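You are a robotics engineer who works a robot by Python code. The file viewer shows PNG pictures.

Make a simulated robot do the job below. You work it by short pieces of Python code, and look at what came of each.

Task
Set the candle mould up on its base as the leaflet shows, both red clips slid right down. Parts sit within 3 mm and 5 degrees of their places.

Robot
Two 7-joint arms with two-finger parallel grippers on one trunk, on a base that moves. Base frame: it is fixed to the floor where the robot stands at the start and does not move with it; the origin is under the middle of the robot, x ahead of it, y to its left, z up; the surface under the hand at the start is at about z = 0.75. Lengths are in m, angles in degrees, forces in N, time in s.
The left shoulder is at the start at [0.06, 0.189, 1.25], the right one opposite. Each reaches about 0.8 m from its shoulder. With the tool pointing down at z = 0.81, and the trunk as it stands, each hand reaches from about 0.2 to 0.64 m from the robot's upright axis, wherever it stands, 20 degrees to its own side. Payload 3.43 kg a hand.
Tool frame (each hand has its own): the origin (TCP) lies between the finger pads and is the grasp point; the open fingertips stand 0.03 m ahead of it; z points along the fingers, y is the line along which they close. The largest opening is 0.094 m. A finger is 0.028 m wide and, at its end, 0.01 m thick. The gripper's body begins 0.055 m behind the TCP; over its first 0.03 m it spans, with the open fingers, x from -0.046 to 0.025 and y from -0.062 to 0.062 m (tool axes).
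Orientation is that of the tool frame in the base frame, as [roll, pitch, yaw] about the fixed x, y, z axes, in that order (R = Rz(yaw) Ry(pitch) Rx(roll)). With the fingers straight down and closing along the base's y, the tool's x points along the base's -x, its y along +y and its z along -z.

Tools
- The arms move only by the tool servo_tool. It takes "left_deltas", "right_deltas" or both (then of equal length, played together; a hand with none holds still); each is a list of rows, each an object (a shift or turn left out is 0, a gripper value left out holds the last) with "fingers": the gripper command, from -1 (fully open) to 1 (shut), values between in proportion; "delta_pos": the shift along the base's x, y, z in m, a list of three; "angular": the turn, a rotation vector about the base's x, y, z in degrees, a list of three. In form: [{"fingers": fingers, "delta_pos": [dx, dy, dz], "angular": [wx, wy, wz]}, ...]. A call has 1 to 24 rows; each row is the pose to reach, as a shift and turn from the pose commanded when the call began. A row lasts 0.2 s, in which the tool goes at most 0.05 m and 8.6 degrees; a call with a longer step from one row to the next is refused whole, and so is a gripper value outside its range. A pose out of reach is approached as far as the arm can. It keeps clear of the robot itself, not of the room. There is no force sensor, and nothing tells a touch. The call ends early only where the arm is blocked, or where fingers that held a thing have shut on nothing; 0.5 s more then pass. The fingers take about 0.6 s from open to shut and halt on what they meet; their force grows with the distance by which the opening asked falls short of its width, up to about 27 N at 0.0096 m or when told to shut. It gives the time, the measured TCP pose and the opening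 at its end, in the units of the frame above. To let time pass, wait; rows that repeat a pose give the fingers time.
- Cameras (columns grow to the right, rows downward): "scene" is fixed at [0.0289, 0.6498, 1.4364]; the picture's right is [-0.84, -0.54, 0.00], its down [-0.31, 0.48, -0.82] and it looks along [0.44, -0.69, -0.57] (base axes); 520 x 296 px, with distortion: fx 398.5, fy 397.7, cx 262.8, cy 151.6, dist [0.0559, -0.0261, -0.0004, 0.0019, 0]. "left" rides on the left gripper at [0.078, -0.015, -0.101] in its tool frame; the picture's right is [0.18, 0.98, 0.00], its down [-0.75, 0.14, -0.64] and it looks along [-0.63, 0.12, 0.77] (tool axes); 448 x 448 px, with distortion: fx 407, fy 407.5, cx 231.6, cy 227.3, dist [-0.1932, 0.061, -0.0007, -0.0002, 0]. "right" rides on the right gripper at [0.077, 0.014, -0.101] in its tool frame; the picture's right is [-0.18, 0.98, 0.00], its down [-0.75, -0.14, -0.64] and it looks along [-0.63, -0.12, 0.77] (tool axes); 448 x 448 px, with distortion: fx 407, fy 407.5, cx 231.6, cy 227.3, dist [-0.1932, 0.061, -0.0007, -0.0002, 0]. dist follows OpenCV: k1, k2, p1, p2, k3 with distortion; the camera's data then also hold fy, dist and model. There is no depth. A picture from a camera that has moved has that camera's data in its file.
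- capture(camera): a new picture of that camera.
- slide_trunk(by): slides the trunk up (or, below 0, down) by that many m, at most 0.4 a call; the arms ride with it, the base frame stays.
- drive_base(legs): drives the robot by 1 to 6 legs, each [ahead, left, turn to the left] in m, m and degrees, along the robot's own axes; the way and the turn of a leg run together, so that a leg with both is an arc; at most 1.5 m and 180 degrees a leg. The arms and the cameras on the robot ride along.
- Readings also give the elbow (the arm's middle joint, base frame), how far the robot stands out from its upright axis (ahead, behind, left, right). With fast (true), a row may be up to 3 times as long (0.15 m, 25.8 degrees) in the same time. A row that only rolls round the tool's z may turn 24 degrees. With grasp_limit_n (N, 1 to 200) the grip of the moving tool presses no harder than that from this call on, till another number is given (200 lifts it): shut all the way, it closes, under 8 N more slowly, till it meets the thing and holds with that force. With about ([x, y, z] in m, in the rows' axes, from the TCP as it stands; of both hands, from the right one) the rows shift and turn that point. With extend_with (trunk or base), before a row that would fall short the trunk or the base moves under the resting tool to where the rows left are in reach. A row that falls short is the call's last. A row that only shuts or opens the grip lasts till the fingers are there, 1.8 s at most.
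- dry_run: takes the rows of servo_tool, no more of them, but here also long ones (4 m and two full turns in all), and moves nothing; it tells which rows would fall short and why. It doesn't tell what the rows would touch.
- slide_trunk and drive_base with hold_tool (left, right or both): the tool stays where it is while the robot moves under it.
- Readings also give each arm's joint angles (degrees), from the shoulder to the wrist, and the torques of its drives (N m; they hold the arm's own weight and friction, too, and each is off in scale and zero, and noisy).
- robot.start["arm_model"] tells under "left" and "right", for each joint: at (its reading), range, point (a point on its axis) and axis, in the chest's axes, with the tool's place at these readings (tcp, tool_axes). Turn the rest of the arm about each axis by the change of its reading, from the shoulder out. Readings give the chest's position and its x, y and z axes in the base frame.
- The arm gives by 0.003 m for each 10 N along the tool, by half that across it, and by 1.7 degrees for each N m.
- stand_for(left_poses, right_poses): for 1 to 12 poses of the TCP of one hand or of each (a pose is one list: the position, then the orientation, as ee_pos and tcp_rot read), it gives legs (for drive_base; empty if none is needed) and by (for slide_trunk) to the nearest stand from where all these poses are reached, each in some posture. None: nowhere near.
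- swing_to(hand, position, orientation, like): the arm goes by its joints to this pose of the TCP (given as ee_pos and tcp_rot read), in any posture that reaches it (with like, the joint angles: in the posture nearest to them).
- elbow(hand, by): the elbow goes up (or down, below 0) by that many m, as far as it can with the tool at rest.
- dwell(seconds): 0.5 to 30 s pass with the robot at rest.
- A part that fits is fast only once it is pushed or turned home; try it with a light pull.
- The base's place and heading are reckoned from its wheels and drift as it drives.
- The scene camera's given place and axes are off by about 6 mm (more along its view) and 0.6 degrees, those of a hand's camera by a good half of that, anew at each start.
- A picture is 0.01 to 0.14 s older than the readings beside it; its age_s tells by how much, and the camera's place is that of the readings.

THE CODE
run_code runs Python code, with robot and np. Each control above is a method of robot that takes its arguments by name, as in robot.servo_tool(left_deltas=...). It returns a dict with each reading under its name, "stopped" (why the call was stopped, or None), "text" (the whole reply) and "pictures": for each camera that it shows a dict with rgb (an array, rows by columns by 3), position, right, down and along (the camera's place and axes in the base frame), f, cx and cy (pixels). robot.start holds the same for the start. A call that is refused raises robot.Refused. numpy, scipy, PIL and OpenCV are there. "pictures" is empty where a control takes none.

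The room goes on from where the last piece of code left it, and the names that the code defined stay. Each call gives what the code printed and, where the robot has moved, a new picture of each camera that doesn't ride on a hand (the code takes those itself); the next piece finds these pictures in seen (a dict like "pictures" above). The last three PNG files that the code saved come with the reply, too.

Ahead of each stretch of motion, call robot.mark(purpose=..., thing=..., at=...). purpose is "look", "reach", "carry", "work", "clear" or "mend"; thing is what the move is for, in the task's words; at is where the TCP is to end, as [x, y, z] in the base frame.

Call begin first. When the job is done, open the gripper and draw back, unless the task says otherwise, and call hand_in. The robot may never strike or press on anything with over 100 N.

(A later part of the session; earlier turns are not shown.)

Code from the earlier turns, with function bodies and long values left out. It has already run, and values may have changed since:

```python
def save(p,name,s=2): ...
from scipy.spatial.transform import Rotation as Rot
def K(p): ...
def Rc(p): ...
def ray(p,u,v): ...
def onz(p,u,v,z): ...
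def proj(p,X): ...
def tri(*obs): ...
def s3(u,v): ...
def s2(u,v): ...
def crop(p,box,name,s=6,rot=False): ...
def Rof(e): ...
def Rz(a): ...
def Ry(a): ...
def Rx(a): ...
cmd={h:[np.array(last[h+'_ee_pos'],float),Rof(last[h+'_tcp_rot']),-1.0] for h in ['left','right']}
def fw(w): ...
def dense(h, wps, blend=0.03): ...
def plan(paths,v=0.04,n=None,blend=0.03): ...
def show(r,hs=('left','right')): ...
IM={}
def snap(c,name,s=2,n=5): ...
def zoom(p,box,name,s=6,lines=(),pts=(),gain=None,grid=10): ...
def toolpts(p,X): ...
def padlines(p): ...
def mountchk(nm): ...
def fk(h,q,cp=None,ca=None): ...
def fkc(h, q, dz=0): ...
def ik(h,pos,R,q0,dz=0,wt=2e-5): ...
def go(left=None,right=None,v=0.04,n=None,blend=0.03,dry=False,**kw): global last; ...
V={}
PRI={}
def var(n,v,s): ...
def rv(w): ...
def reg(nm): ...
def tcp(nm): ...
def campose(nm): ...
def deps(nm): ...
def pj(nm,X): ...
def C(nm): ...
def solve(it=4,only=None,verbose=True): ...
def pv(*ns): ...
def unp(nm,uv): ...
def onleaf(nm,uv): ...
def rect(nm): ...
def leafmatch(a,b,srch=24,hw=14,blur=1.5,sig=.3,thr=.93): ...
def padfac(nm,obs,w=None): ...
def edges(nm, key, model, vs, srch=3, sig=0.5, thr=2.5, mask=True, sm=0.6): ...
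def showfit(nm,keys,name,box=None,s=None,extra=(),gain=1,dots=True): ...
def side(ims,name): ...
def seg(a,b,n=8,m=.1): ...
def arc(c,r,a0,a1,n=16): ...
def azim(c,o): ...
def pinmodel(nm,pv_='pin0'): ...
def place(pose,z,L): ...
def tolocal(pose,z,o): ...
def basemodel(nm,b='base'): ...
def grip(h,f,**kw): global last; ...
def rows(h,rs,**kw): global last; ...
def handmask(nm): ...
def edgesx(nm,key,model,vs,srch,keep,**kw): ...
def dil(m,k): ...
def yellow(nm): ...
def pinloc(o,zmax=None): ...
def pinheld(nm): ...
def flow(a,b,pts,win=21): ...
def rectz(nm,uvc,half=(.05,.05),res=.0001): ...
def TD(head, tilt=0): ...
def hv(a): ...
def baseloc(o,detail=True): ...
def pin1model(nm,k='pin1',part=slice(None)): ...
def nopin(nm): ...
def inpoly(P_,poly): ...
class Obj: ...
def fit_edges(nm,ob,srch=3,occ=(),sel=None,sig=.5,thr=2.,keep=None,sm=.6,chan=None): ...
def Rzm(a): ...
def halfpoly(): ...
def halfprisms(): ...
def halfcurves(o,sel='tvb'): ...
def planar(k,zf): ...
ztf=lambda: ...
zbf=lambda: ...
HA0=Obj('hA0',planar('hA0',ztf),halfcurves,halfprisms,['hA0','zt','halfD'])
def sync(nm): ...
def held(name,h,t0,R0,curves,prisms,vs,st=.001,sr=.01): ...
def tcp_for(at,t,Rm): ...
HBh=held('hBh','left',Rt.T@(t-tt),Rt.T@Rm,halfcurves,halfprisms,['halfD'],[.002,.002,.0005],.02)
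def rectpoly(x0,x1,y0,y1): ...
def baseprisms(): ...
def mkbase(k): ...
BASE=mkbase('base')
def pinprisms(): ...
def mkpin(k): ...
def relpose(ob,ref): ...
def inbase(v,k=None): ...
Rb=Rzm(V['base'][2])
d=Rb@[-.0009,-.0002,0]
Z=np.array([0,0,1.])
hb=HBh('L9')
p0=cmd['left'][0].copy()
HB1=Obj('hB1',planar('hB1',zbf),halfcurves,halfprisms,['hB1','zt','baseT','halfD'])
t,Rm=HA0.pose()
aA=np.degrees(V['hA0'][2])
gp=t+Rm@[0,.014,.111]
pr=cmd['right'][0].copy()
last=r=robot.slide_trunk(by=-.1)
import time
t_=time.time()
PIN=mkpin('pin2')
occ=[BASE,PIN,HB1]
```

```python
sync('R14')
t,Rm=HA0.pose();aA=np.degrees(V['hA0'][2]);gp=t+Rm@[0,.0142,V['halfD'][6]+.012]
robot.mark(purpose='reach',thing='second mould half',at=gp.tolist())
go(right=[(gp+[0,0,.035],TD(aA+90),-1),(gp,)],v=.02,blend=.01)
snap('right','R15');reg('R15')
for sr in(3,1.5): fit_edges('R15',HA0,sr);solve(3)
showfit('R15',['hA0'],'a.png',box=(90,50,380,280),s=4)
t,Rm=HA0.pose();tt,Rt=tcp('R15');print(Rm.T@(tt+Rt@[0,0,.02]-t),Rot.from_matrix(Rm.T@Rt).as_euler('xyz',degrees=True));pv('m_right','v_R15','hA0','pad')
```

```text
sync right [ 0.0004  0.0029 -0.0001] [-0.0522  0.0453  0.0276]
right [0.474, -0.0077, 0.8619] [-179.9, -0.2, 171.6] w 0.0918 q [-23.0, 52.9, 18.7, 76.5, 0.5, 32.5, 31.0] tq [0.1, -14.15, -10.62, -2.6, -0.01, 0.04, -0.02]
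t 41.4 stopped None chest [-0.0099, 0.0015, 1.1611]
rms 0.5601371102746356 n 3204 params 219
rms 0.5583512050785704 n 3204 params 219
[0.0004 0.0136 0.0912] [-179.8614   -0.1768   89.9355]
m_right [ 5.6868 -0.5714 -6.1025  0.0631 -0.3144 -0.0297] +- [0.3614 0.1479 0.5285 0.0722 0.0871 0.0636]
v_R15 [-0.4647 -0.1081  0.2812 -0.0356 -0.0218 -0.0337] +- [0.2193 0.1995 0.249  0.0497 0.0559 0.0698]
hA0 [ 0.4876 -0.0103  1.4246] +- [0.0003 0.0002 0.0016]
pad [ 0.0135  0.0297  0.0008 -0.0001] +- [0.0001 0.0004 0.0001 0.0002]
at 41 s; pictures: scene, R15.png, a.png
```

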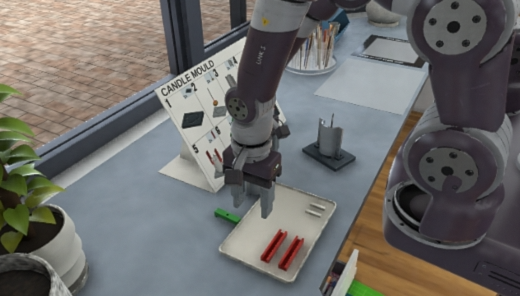

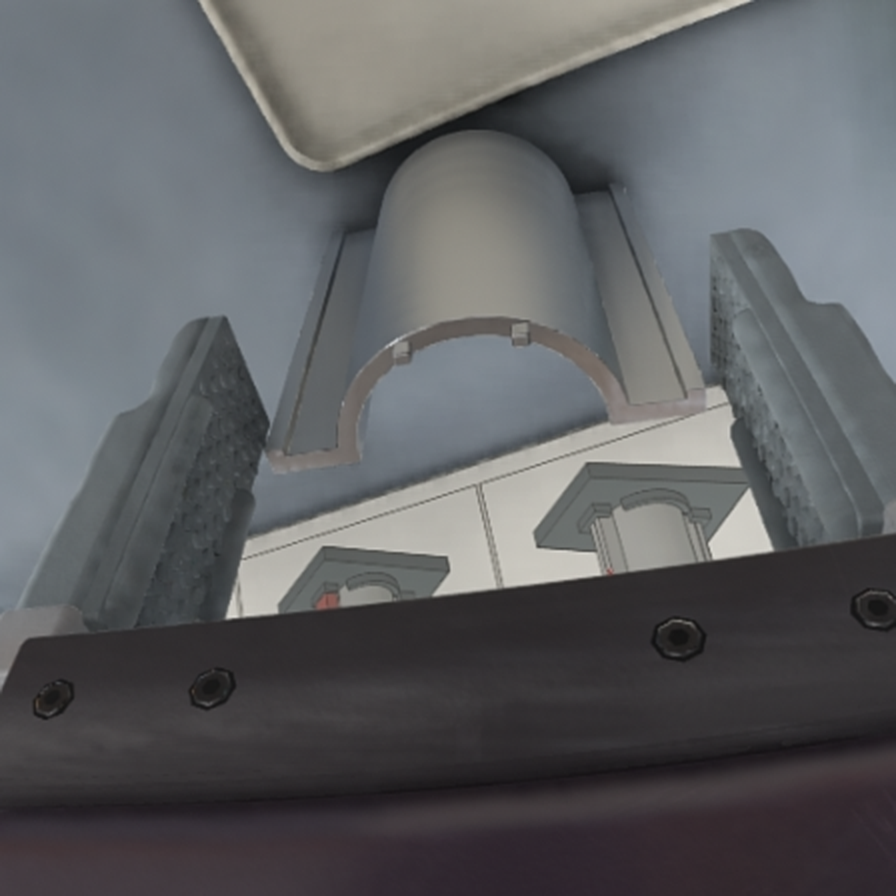

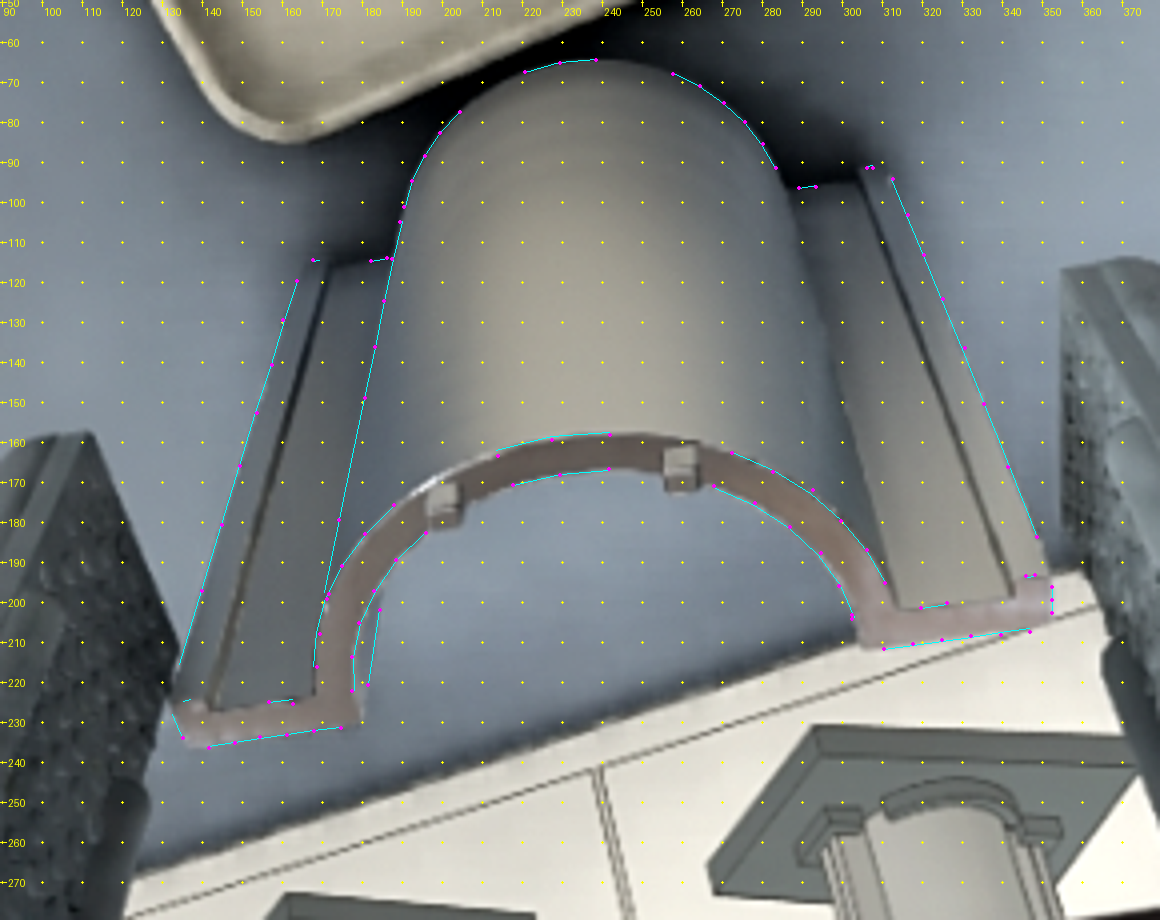

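```python
sync('R15')
d=Rm@[-.0003,.0004,0]
rows('right',[(d,fw(.088)),(d,1),(d,1)])
snap('right','R16');reg('R16')
t,Rm=HA0.pose();tt,Rt=tcp('R15');tt=tt+d
HAh=held('hAh','right',Rt.T@(t-tt),Rt.T@Rm,halfcurves,halfprisms,['halfD'],[.002,.002,.0004],.02)
leafmatch('R15','R16',srch=8);leafmatch('R14','R15',srch=8)
for sr in(3,1.5): fit_edges('R16',HAh('R16'),sr);solve(2)
pv('hAh');print(HAh.rel()[0],relpose(HAh('R16'),HA0))
```

```text
sync right [ 0.0008  0.0004 -0.0002] [-0.1112  0.1952 -0.0168]
right [0.4733, -0.0094, 0.8615] [-179.9, 0.0, 171.6] w 0.0837 q [-23.0, 52.7, 19.0, 76.9, 0.4, 32.0, 31.0] tq [0.57, -13.23, -11.06, -3.03, -0.23, 0.14, 0.03]
t 43.1 stopped None chest [-0.0101, 0.0016, 1.1611]
R15 R16 11
R14 R15 14
rms 0.5678197016577605 n 3339 params 231
rms 0.5652854813920508 n 3338 params 231
hAh [ 0.0002 -0.     -0.      0.001   0.004   0.0009] +- [0.0003 0.0001 0.0003 0.0011 0.0014 0.0022]
[-0.0141  0.0001  0.1111] (array([-0.9088, -0.0463, -0.316 ]), array([ 0.075 , -0.0025,  0.0095]))
at 43 s; pictures: scene, R16.png
```

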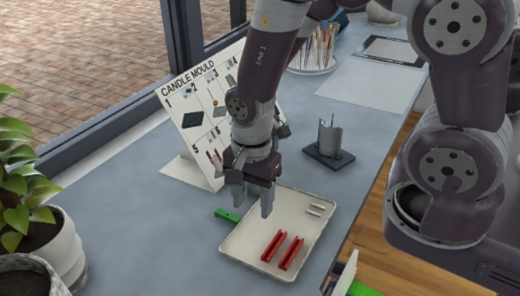

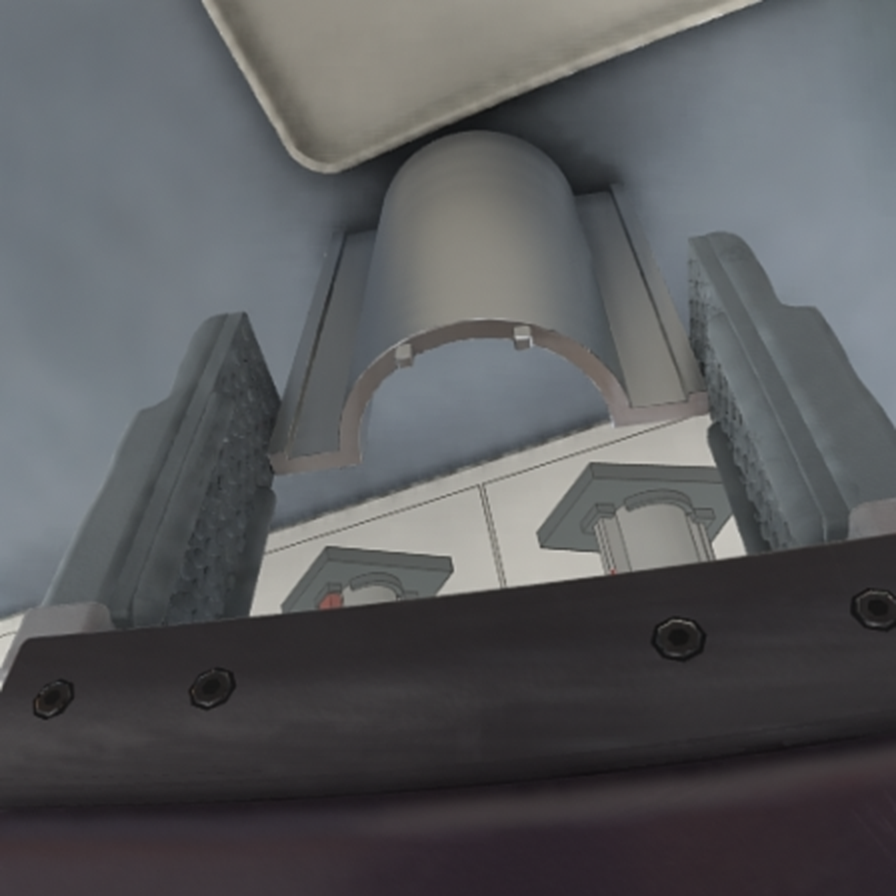

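```python
sync('R16')
Rb=Rzm(V['base'][2]);RA=Rzm(V['base'][2]+np.pi)
tp,tR=tcp_for(HAh,inbase([0,-.005,.02]),RA);print(tp)
p0=cmd['right'][0].copy();h1=np.degrees(V['base'][2])+270
robot.mark(purpose='carry',thing='second mould half',at=tcp_for(HAh,inbase([0,0,0]),RA)[0].tolist())
up=tp+Rb@[0,-.022,0];up[2]=1.035
go(right=[(p0+[0,0,.05],),([.44,-.11,1.035],TD(205)),(up,TD(h1-4)),(tp+Rb@[0,-.008,.06],tR),(tp,tR)],v=.034,blend=.03)
snap('right','R17');reg('R17');snap('scene','S17',0)
ha=HAh('R17');occ=[BASE,PIN,HB1,ha]
print(flow('R16','R17',[[202,177],[261,168],[176,228],[308,210]],11))
for sr in(4,2,1.5):
    fit_edges('R17',BASE,sr,occ,thr=1.2);fit_edges('R17',ha,sr,occ);fit_edges('R17',HB1,min(sr,2),occ,sel='t')
    solve(2)
print(relpose(ha,BASE),relpose(HB1,BASE));pv('hAh','v_R17','base')
showfit('R17',['base','hAh','hB1'],'a.png',s=5)
```

```text
sync right [-0.0003 -0.001  -0.0004] [ 0.0389 -0.1626  0.0656]
[ 0.3845 -0.2628  0.8979]
right [0.3852, -0.2638, 0.8969] [179.9, 0.0, -106.3] w 0.0837 q [12.7, 29.2, 31.2, 103.2, -0.5, 17.0, -85.9] tq [-0.03, -10.84, -10.02, -1.81, -0.04, 0.17, 0.0]
t 48.4 stopped None chest [-0.0092, -0.0006, 1.1609]
[[  1.4909   4.8852]
 [-42.7907 -20.1684]
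 [ 42.4617 -18.5293]
 [ -0.7326   2.8911]]
rms 0.5880636000281823 n 3503 params 237
rms 0.5794294041928238 n 3508 params 237
rms 0.5784009613267731 n 3508 params 237
(array([ 0.8069, -5.7039, 17.838 ]), array([  0.1842,  -0.1266, 179.9935])) (array([0.0863, 0.7135, 0.    ]), array([0.    , 0.    , 0.4707]))
hAh [ 0.0001 -0.0001  0.0001  0.0011  0.0056  0.001 ] +- [0.0002 0.0001 0.0003 0.0009 0.0011 0.0016]
v_R17 [ 0.544   0.1018 -1.1729 -0.0026 -0.0255 -0.0145] +- [0.206  0.2542 0.2519 0.0725 0.06   0.071 ]
base [ 0.3899 -0.2445 -0.2841] +- [0.0002 0.0002 0.001 ]
at 48 s; pictures: scene, R17.png, a.png
```

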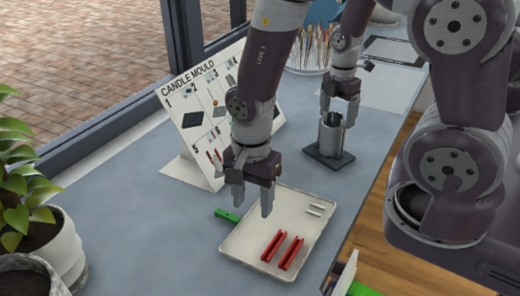

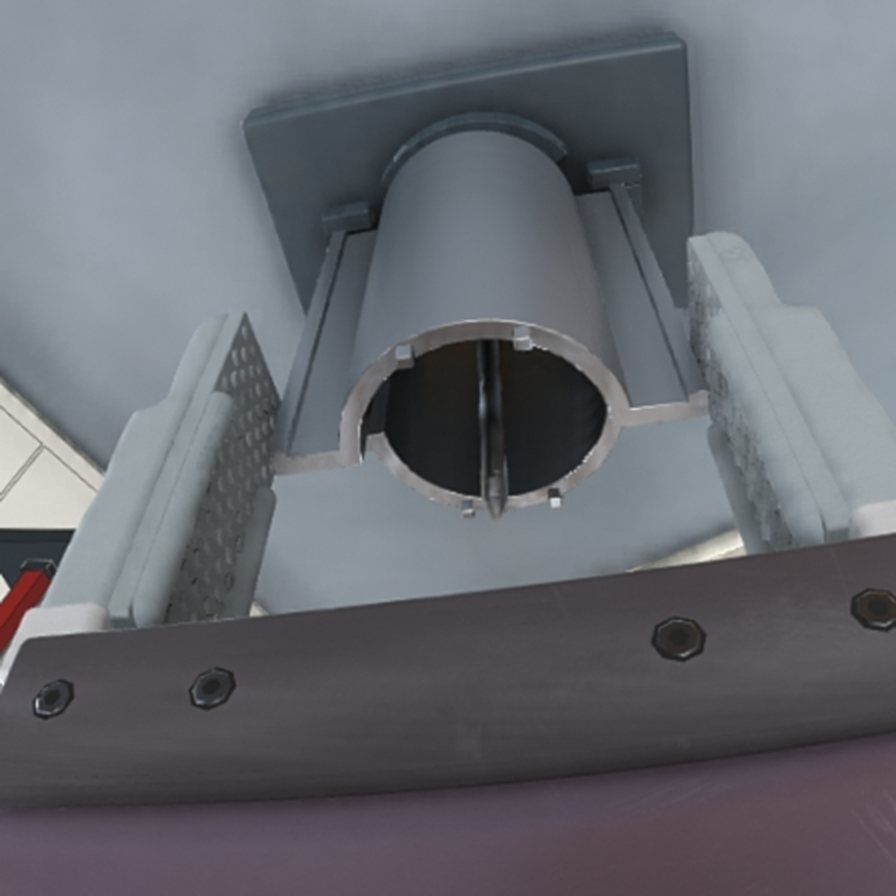

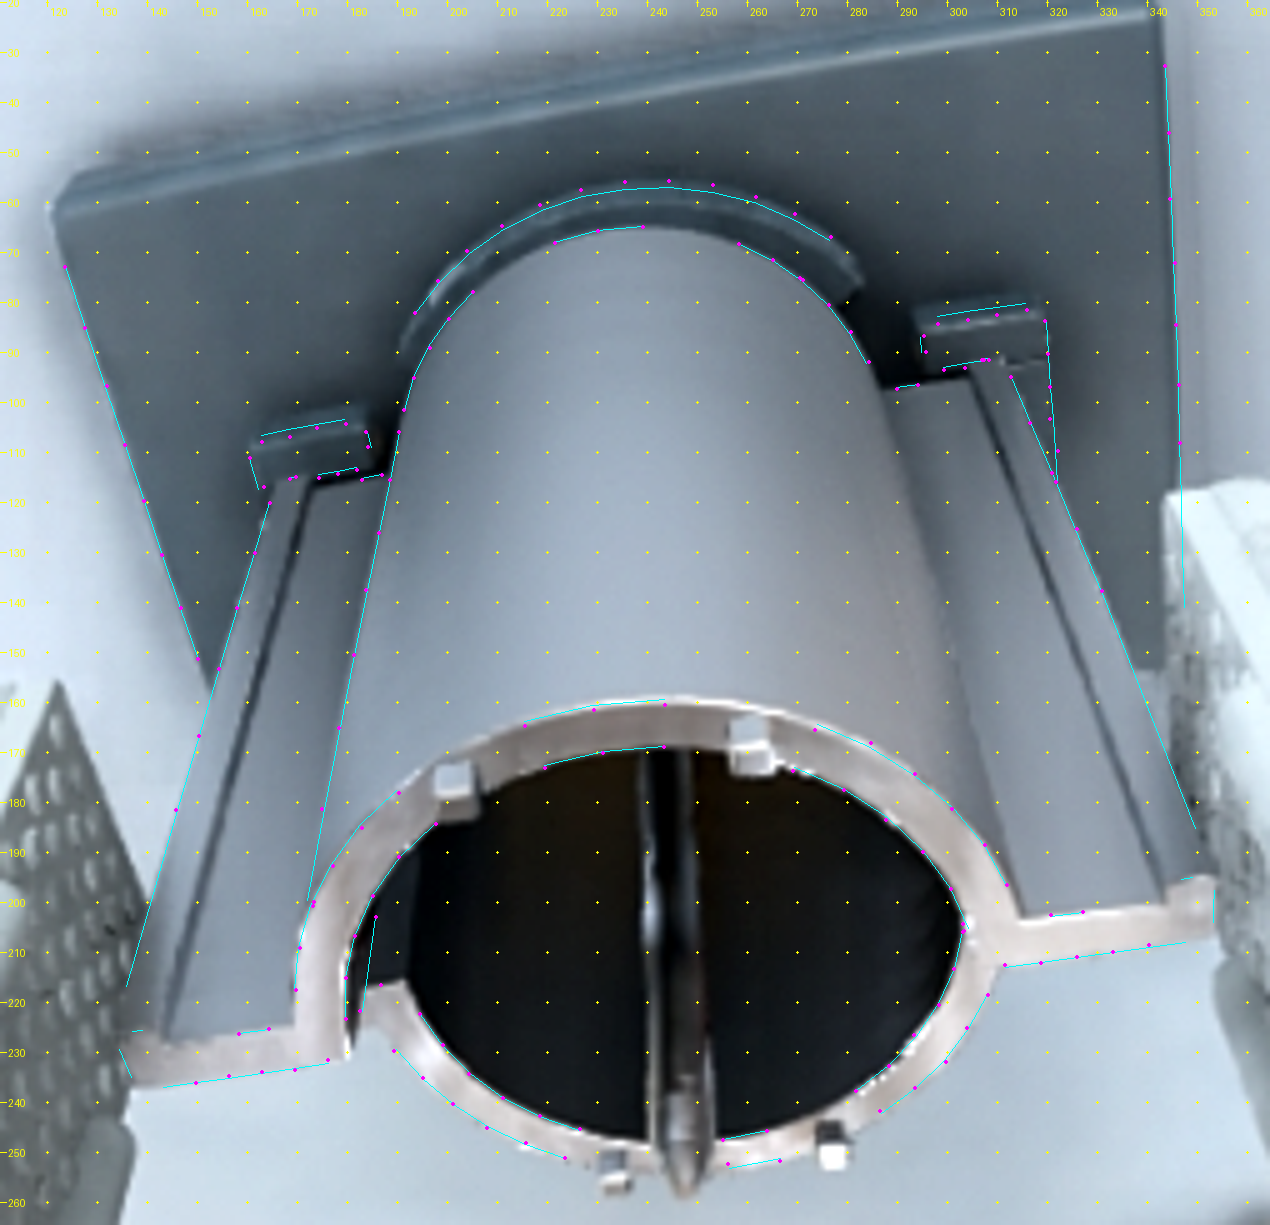

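```python
sync('R17')
RA=Rzm(V['base'][2]+np.pi+np.radians(.15))
tp,tR=tcp_for(HAh,inbase([.0001,-.0003,.0105]),RA)
go(right=[(tp,tR)],n=4)
snap('right','R18',0);reg('R18')
ha=HAh('R18');occ=[BASE,PIN,HB1,ha]
for sr in(3,1.5):
    fit_edges('R18',BASE,sr,occ,thr=1.2);fit_edges('R18',ha,1.5,occ,sel='tvbp');fit_edges('R18',HB1,min(sr,2),occ,sel='tp')
    solve(2)
print(relpose(ha,BASE),relpose(HB1,BASE));pv('hAh','v_R18','base')
showfit('R18',['base','hAh','hB1'],'a.png',s=5)
```

```text
sync right [ 0.0008 -0.0009 -0.0018] [-0.0515  0.1482  0.0089]
right [0.3854, -0.2586, 0.8882] [-179.8, 0.2, -106.4] w 0.0837 q [11.8, 30.0, 31.9, 102.9, 0.7, 15.3, -86.3] tq [0.18, -10.75, -10.0, -2.01, 0.05, 0.13, -0.04]
t 49.5 stopped None chest [-0.0093, -0.0006, 1.1609]
rms 0.5912707191212537 n 3679 params 243
rms 0.5806697998437077 n 3679 params 243
(array([-0.2758,  0.0085, 11.2815]), array([ -0.0615,   0.1907, 179.9851])) (array([0.0649, 0.3873, 0.    ]), array([0.    , 0.    , 0.5144]))
hAh [ 0.0002 -0.0001  0.0001  0.0012  0.0061  0.0013] +- [0.0002 0.0001 0.0003 0.0008 0.001  0.0014]
v_R18 [ 0.3644 -0.0109  0.5128 -0.0452 -0.041   0.0401] +- [0.1894 0.2349 0.2241 0.0708 0.0565 0.0667]
base [ 0.3899 -0.2444 -0.2843] +- [0.0002 0.0002 0.001 ]
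at 50 s; pictures: scene, a.png
```

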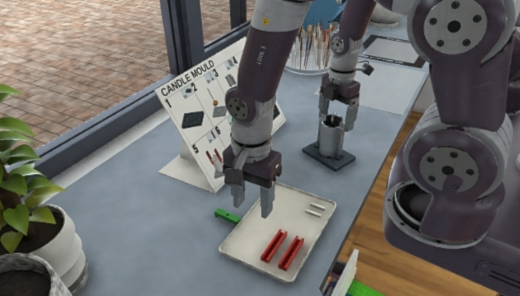

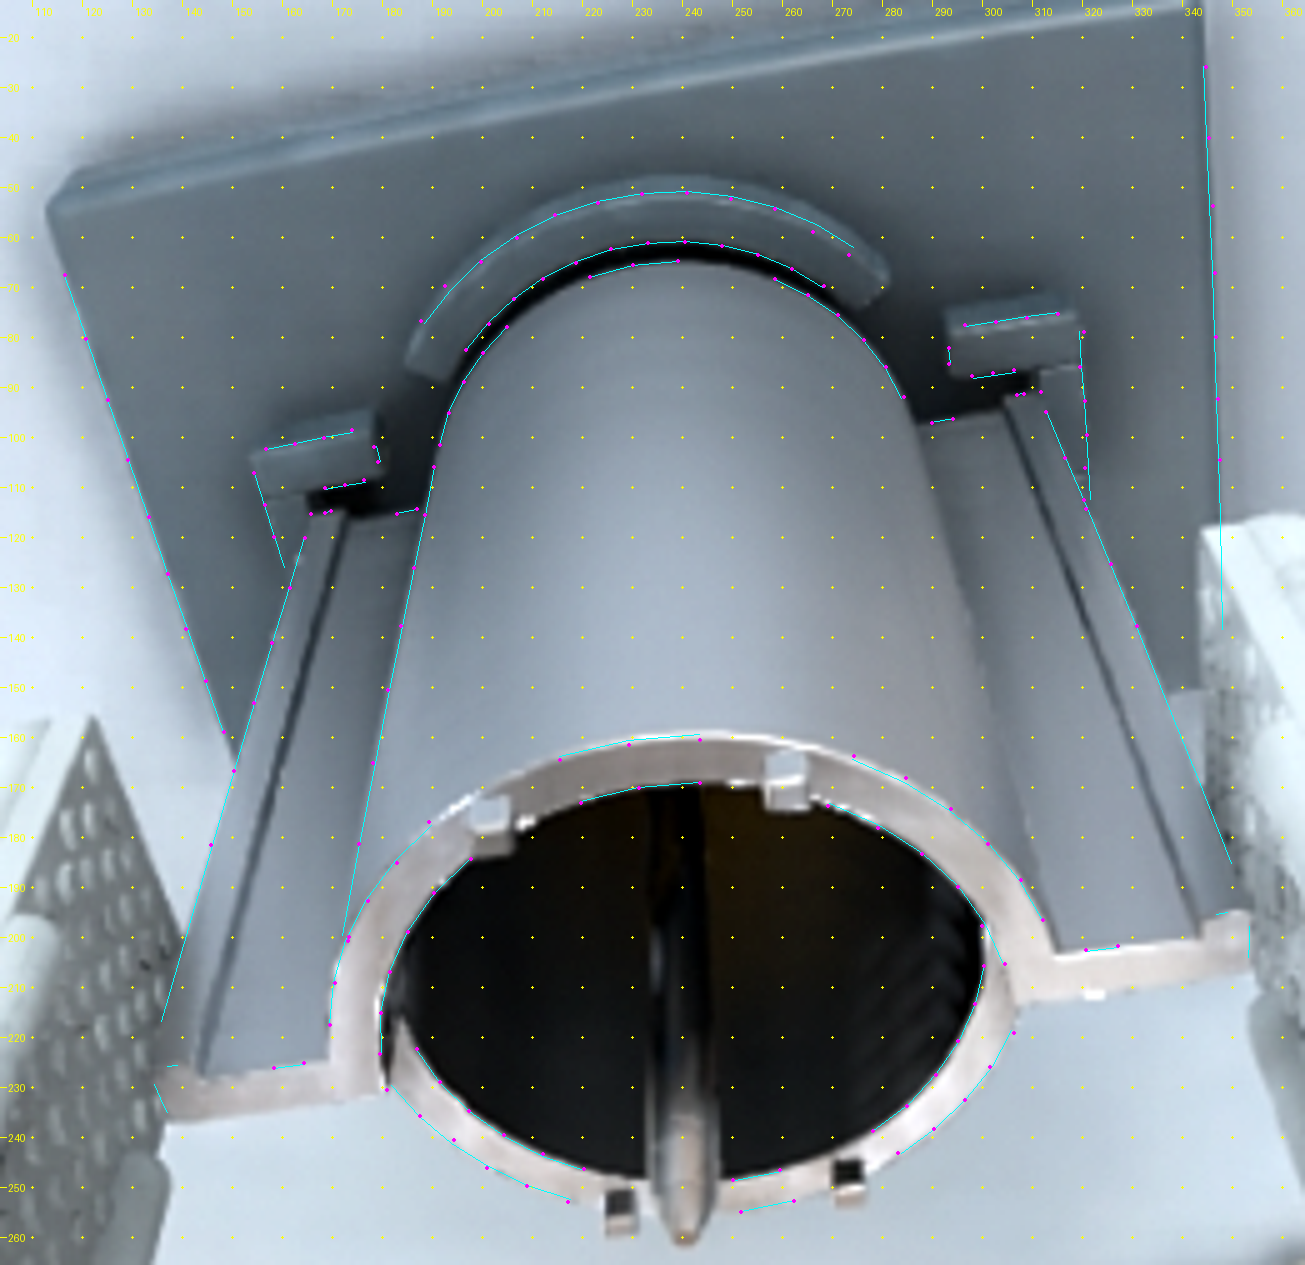

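```python
sync('R18')
d=Rb@[.0003,0,0]
rows('right',[(d-.001*Z,1),(d-.003*Z,1),(d-.006*Z,1),(d-.009*Z,1),(d-.0114*Z,1)])
snap('right','R19',0);reg('R19')
var('hB2',V['hB1'],[.001,.001,.02]);HB=Obj('hB2',planar('hB2',zbf),halfcurves,halfprisms,['hB2','zt','baseT','halfD'])
ha=HAh('R19');occ=[BASE,PIN,HB,ha]
for sr in(3,1.5):
    fit_edges('R19',BASE,sr,occ,thr=1.2);fit_edges('R19',ha,1.5,occ,sel='tvp');fit_edges('R19',HB,sr,occ,sel='tp')
    solve(2)
print(relpose(ha,BASE),relpose(HB,BASE),tcp('R19')[0]-cmd['right'][0]);pv('hAh','v_R19','base')
showfit('R19',['base','hAh','hB2'],'a.png',s=5)
```

```text
sync right [-0.0007  0.0004  0.0008] [ 0.0322 -0.1979 -0.1585]
right [0.3855, -0.2583, 0.8775] [-179.8, 0.2, -106.3] w 0.0837 q [11.9, 31.8, 32.5, 101.9, 0.9, 14.0, -86.5] tq [0.06, -11.5, -9.45, -1.47, -0.1, 0.02, 0.04]
t 50.8 stopped None chest [-0.0091, -0.0006, 1.1608]
rms 0.5960293832068269 n 3834 params 252
rms 0.5875796040795319 n 3833 params 252
(array([-0.1858,  0.1394, -0.044 ]), array([  -0.1389,    0.2395, -179.9709])) (array([-0.1062,  0.356 ,  0.    ]), array([0.    , 0.    , 0.0382])) [-0.0002  0.     -0.0001]
hAh [ 0.0001 -0.0001  0.      0.0015  0.0062  0.0014] +- [0.0002 0.0001 0.0003 0.0007 0.001  0.0014]
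v_R19 [-0.4149  0.3367  0.4195  0.0108 -0.069   0.0617] +- [0.2064 0.2233 0.2342 0.0752 0.0715 0.0663]
base [ 0.3899 -0.2445 -0.2845] +- [0.0002 0.0001 0.001 ]
at 51 s; pictures: scene, a.png
```

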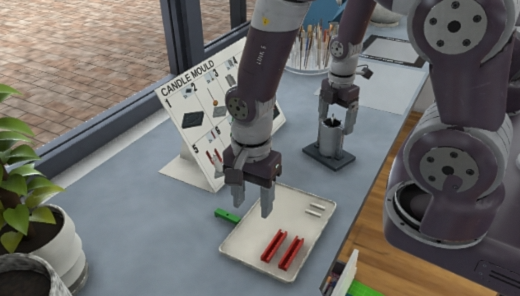

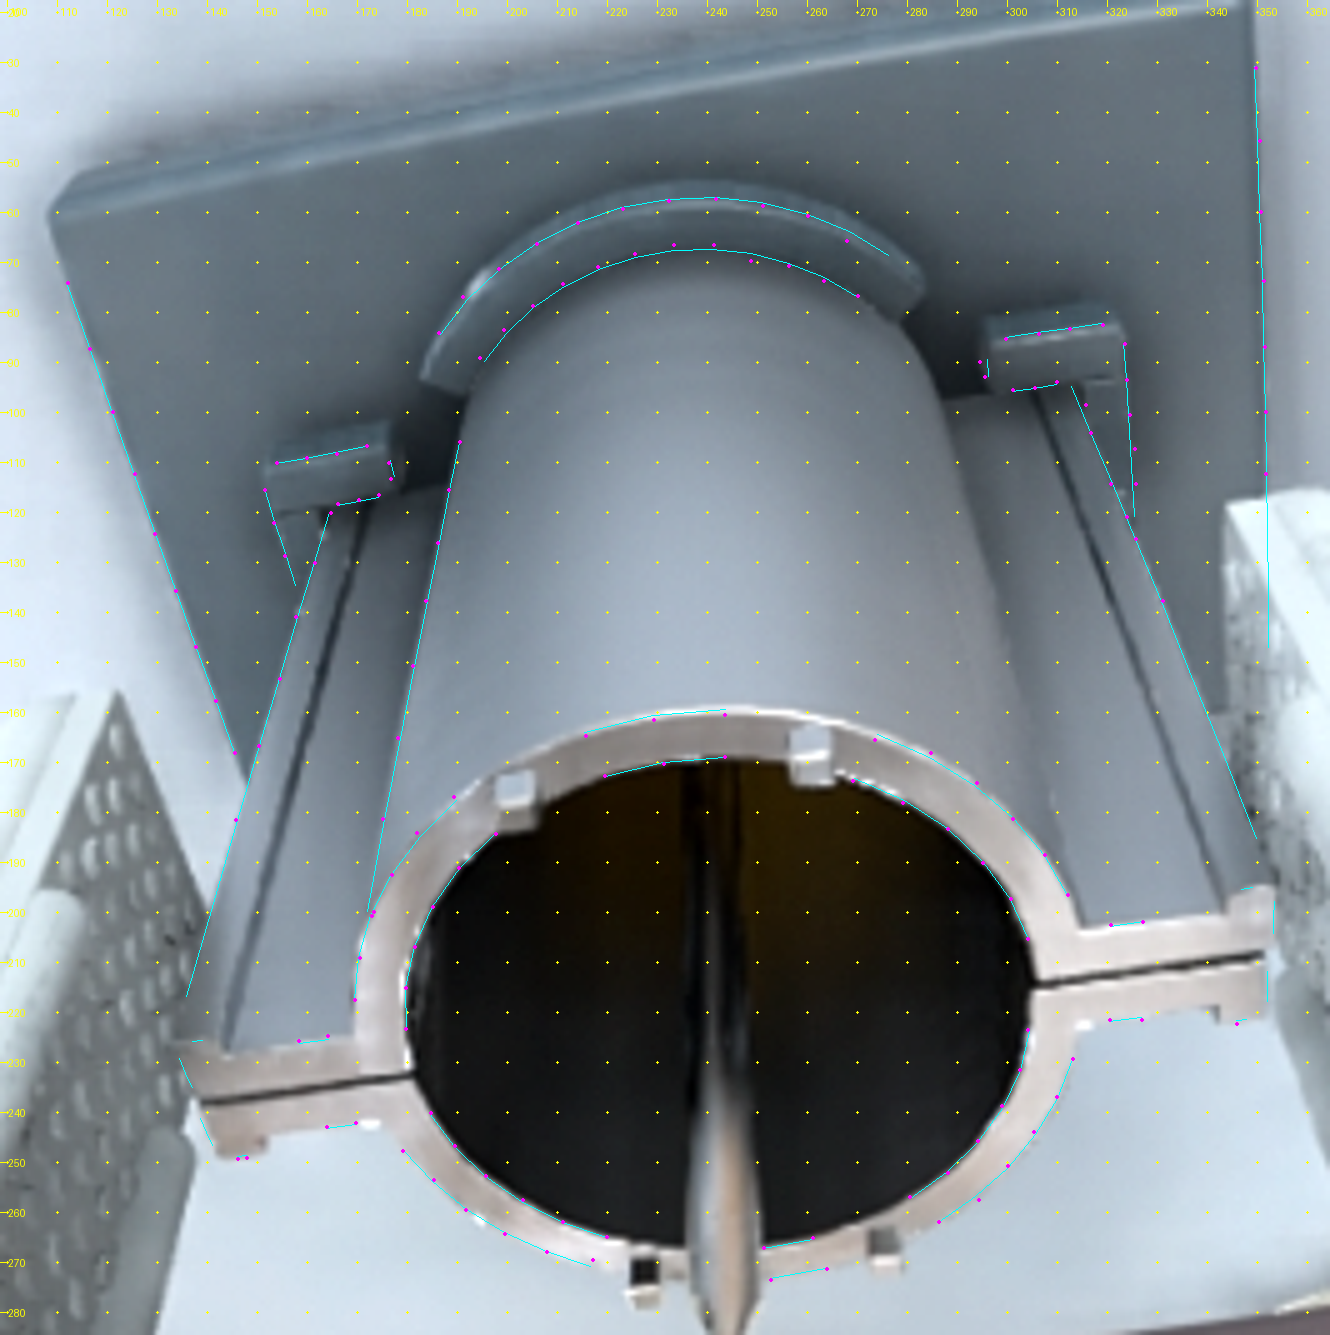

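```python
sync('R19')
d=Rb@[0,.0004,0]
rows('right',[(d,1),(d,1)])
robot.mark(purpose='clear',thing='second mould half',at=(cmd['right'][0]+.07*Z).tolist())
grip('right',-1)
snap('right','R20',0);reg('R20')
def mkhalves(tag,a,b):
    var('hA'+tag,a,[.0015,.0015,.02]);var('hB'+tag,b,[.0015,.0015,.02])
    return [Obj(k+tag,planar(k+tag,zbf),halfcurves,halfprisms,[k+tag,'zt','baseT','halfD']) for k in('hA','hB')]
HA,HB=mkhalves('3',V['base']+[0,0,np.pi],V['hB2']);occ=[BASE,PIN,HB,HA]
for sr in(3,1.5):
    fit_edges('R20',BASE,sr,occ,thr=1.2);fit_edges('R20',HA,sr,occ,sel='tvp');fit_edges('R20',HB,sr,occ,sel='tp')
    solve(2)
print(relpose(HA,BASE),relpose(HB,BASE))
zoom(IM['R20'],(120,150,370,300),'a.png',6,gain=1)
zoom(IM['L3'],(175,10,315,115),'b.png',10,gain=1.3)
zoom(IM['S11'],(250,220,315,280),'c.png',14,gain=1.3)
for uv in [(179,61.5),(216.5,66.5),(163.7,175.5),(187,179),(126.8,51),(155.5,54.5)]: print(onz(C('L14'),*uv,.768))
```

```text
sync right [-0.0002  0.     -0.0001] [ 0.0725 -0.0556  0.0379]
right [0.3854, -0.2582, 0.8778] [-179.7, 0.2, -106.3] w 0.0837 q [11.9, 31.7, 32.5, 101.9, 0.9, 14.0, -86.5] tq [0.04, -11.16, -9.83, -1.68, -0.02, 0.08, -0.01]
t 51.3 stopped None chest [-0.0092, -0.0006, 1.1609]
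right [0.3859, -0.2579, 0.8775] [-180.0, 0.1, -106.2] w 0.094 q [11.7, 32.0, 32.4, 101.7, 0.0, 14.2, -85.5] tq [0.31, -11.08, -9.18, -1.32, 0.02, 0.04, -0.04]
t 52.0 stopped None chest [-0.0093, -0.0006, 1.1609]
rms 0.6186992464676624 n 4000 params 264
rms 0.5953016094457663 n 4001 params 264
(array([-0.6427,  0.1785,  0.    ]), array([   0.   ,    0.   , -179.718])) (array([-0.2074,  0.4334,  0.    ]), array([0.    , 0.    , 0.1071]))
[0.3156 0.1843 0.768 ]
[0.3404 0.1875 0.768 ]
[0.3222 0.0928 0.768 ]
[0.3407 0.0945 0.768 ]
[0.2806 0.1828 0.768 ]
[0.2995 0.1851 0.768 ]
at 52 s; pictures: scene, a.png, b.png, c.png
```

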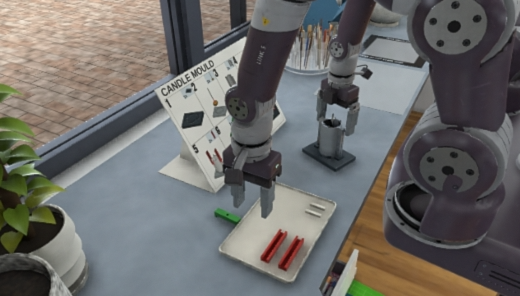

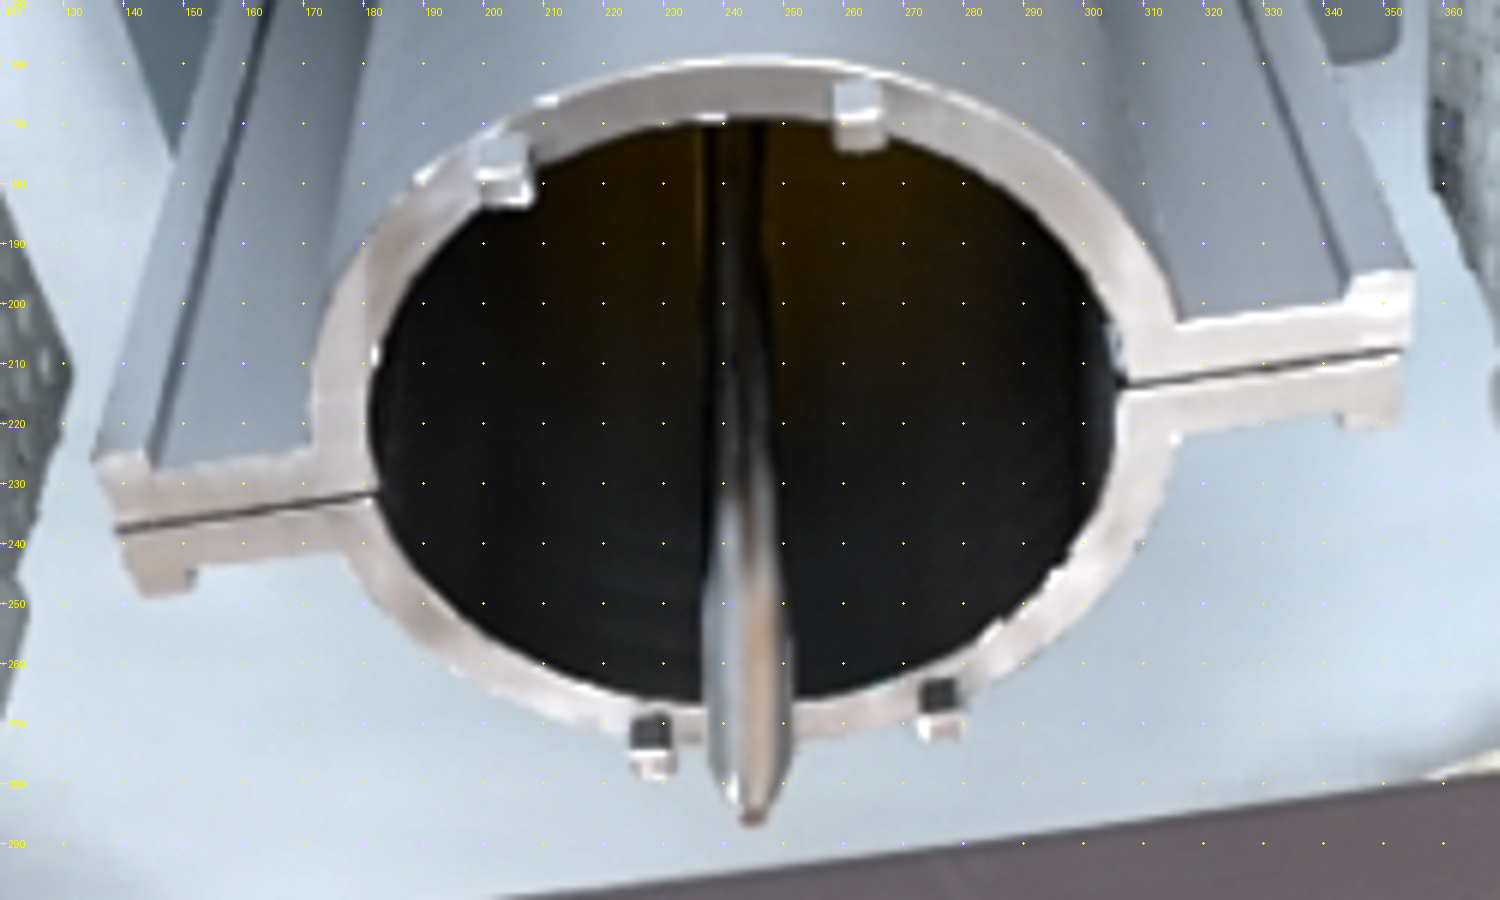

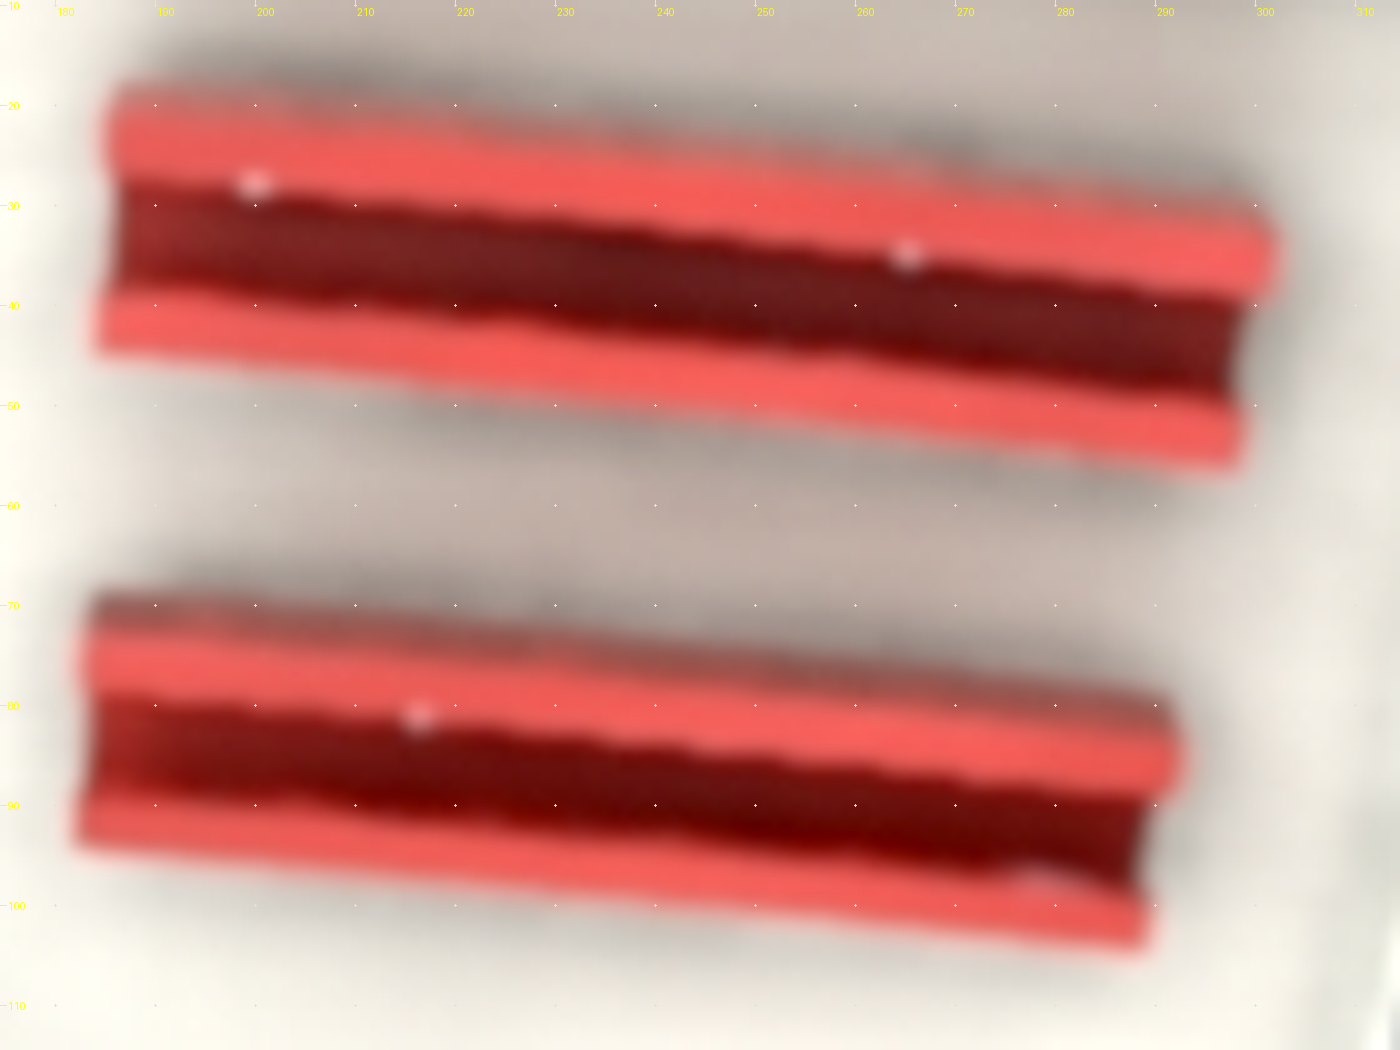

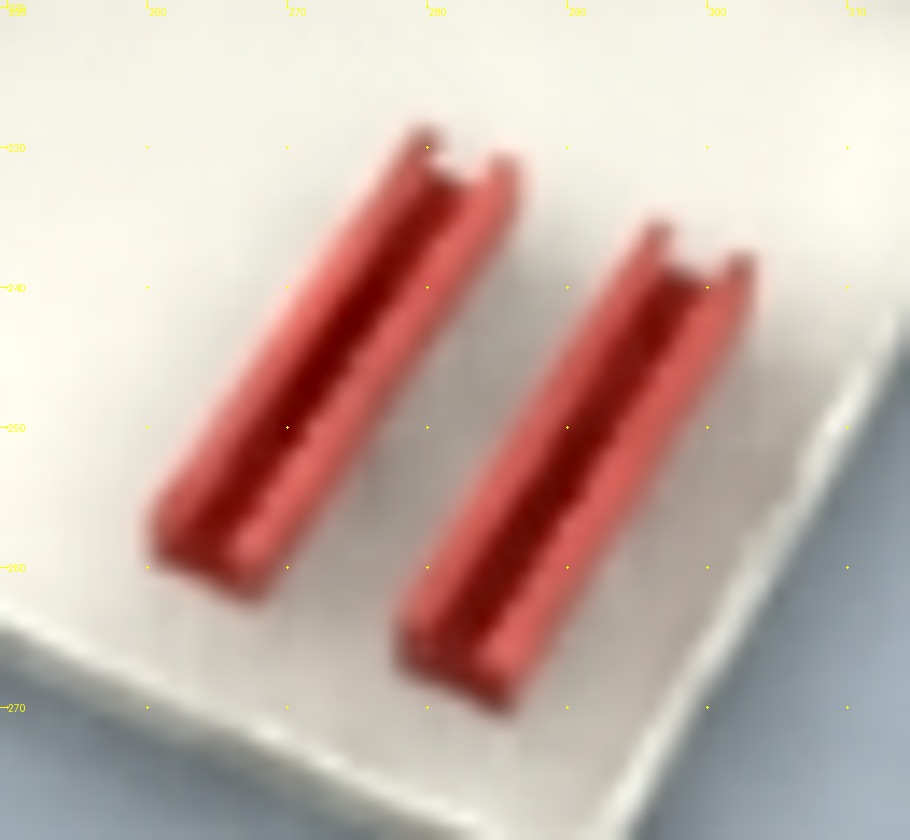

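```python
var('clipD',[.0095,.0135,.0043,.004,.093],[.001,.001,.001,.001,.003]);var('ztray',[.754],[.004])
def clippoly():
    w,D,sl,tb,L=V['clipD'];ch=.0065;lt=.003
    return np.array([[0,-w],[D,-w],[D,-sl],[D-lt,-sl],[D-lt,-ch],[tb,-ch],[tb,ch],[D-lt,ch],[D-lt,sl],[D,sl],[D,w],[0,w]])
def clipprisms(): return [(clippoly(),0,V['clipD'][4])]
def clipcurves(o,sel='tvbs'):
    w,D,sl,tb,L=V['clipD'];out=[];fr=o[0]>.0135;bk=o[0]<0
    for s in(-1,1):
        sd=s*o[1]>.0095
        if fr!=sd: out.append(seg([D,s*w,0],[D,s*w,L],14,.04))
        if bk!=sd: out.append(seg([0,s*w,0],[0,s*w,L],14,.04))
        if fr and 's' in sel: out.append(seg([D,s*sl,0],[D,s*sl,L],10,.17))
    for z,ev in [(L,o[2]>.093)]*('t' in sel)+[(0,o[2]<0)]*('b' in sel):
        if bk!=ev: out.append(seg([0,-w,z],[0,w,z],7,.12))
        if fr and not ev: out.append(seg([tb,-sl,z],[tb,sl,z],4,.25))
        for s in(-1,1):
            if fr!=ev: out.append(seg([D,s*sl,z],[D,s*w,z],3,.35))
            if (s*o[1]>.0095)!=ev and abs(o[1]-s*.0095)>.02: out.append(seg([0,s*w,z],[D,s*w,z],5,.18))
    return out
def lying(k):
    def pose():
        a=V[k][2];z=np.array([np.cos(a),np.sin(a),0]);x=np.array([0,0,1.])
        return np.r_[V[k][:2],V['ztray']],np.c_[x,np.cross(z,x),z]
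    return Obj(k,pose,clipcurves,clipprisms,[k,'ztray','clipD'])
var('c1',[.3305,.1865,np.radians(-89.5)],[.005,.005,.1]);var('c2',[.290,.184,np.radians(-89.5)],[.005,.005,.1])
C1,C2=lying('c1'),lying('c2')
for sr in(4,2,1.5):
    for nm in('L3','L14','S11'):
        for c_ in(C1,C2): fit_edges(nm,c_,sr if nm!='S11' else 1.5,sel='tvbs' if nm!='S11' else 'vb',sig=.6)
    solve(3)
pv('c1','c2','clipD','ztray','m_left','v_L14','v_L3');print(np.degrees([V['c1'][2],V['c2'][2]]))
side([showfit('L14',['c1','c2'],'a.png',s=5),showfit('L3',['c1','c2'],'a.png',s=5)],'a.png')
print([onz(C('L14'),*s2(*uv),.766) for uv in[(190,100),(188,300),(300,33),(600,88),(690,200)]])
```

```text
rms 0.6639133754596186 n 4299 params 282
rms 0.6314181445982905 n 4254 params 282
rms 0.620086451110885 n 4230 params 282
c1 [ 0.3318  0.1858 -1.5669] +- [0.0004 0.0004 0.0045]
c2 [ 0.2911  0.1827 -1.5587] +- [0.0004 0.0004 0.0041]
clipD [0.0093 0.0112 0.0045 0.0049 0.091 ] +- [0.0001 0.0005 0.0001 0.0007 0.0003]
ztray [0.7552] +- [0.0009]
m_left [ 0.6531 -3.1554  3.989  -0.1955 -0.3114  0.1667] +- [0.3524 0.2065 0.5092 0.0947 0.1095 0.0816]
v_L14 [ 0.3234 -0.1611 -0.0957 -0.0131 -0.0369  0.0009] +- [0.3923 0.3898 0.4521 0.0751 0.0758 0.0767]
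v_L3 [ 0.2677  0.082   0.1927  0.0258 -0.0107 -0.0266] +- [0.3872 0.4272 0.4441 0.0746 0.0695 0.072 ]
[-89.7782 -89.3053]
[array([0.2595, 0.1778, 0.766 ]), array([0.2659, 0.1004, 0.766 ]), array([0.2918, 0.2078, 0.766 ]), array([0.3892, 0.2169, 0.766 ]), array([0.434 , 0.1897, 0.766 ])]
at 52 s; pictures: a.png
```

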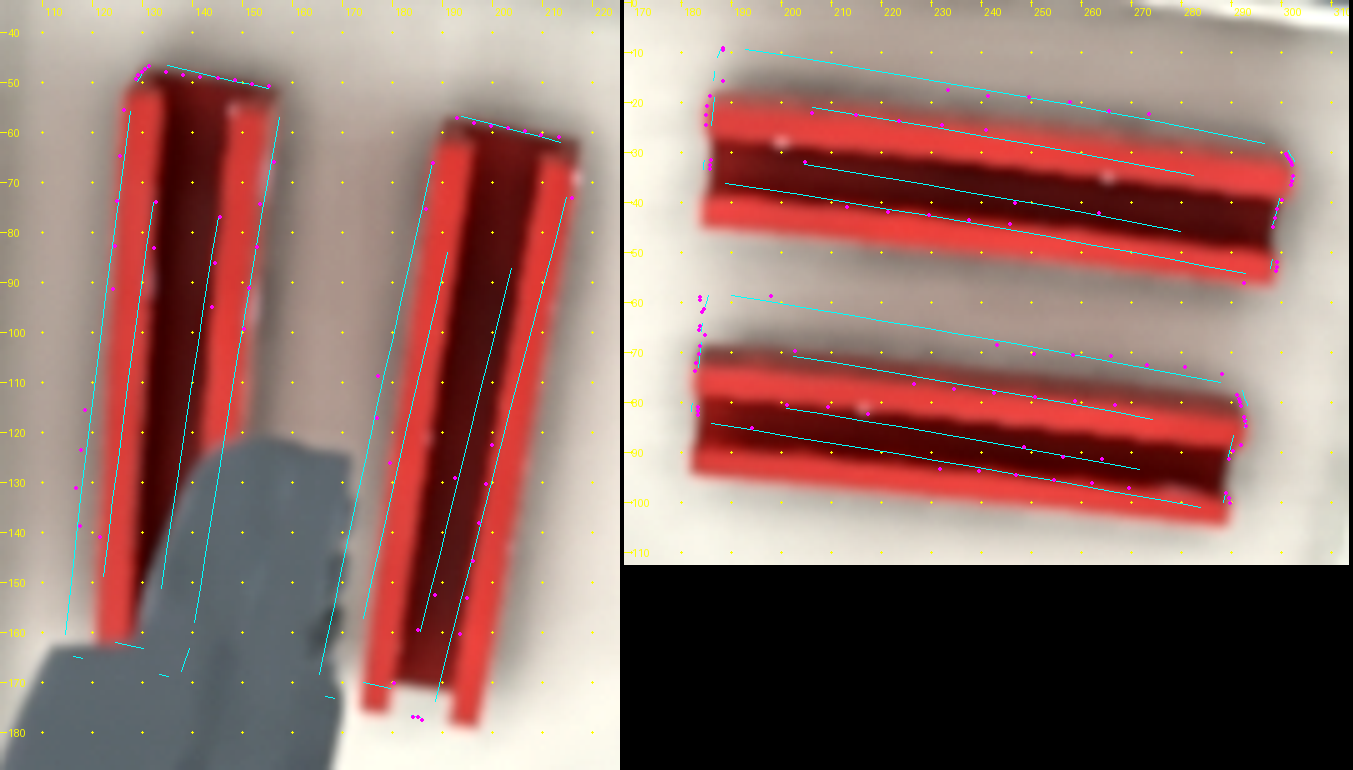

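```python
var('c1',[.3325,.1865,np.radians(-85)],[.005,.005,.1]);var('c2',[.2915,.184,np.radians(-85)],[.005,.005,.1]);V['clipD'][:]=PRI['clipD'][0];V['ztray'][0]=.754
for sr in(3,2,1.5):
    for nm in('L3','L14','S11'):
        for c_ in(C1,C2): fit_edges(nm,c_,sr if nm!='S11' else 1.5,sel='tvbs' if nm!='S11' else 'vb',sig=.6,thr=4)
    solve(3)
pv('c1','c2','clipD','ztray','m_left','v_L14','v_L3');print(np.degrees([V['c1'][2],V['c2'][2]]))
side([showfit('L14',['c1','c2'],'a.png',s=5),showfit('L3',['c1','c2'],'a.png',s=5),showfit('S11',['c1','c2'],'a.png',s=6)],'a.png')
```

```text
rms 0.5830501348820333 n 4330 params 282
rms 0.5782514040178987 n 4327 params 282
rms 0.576764746445099 n 4324 params 282
c1 [ 0.3323  0.186  -1.4883] +- [0.0004 0.0004 0.0026]
c2 [ 0.2907  0.1827 -1.49  ] +- [0.0004 0.0004 0.0027]
clipD [0.0095 0.012  0.0044 0.0029 0.0912] +- [0.0001 0.0004 0.0001 0.0005 0.0003]
ztray [0.7557] +- [0.0008]
m_left [ 0.5299 -3.1061  4.0115 -0.1627 -0.2898  0.1593] +- [0.3502 0.2053 0.5083 0.0944 0.109  0.0813]
v_L14 [ 0.576  -0.0874  0.2902 -0.0252 -0.049  -0.0087] +- [0.3872 0.3869 0.4208 0.0747 0.0755 0.0732]
v_L3 [-0.3591  0.0306 -0.29   -0.0066  0.045   0.0018] +- [0.3823 0.4258 0.4217 0.074  0.0691 0.0688]
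[-85.2734 -85.369 ]
at 52 s; pictures: a.png
```

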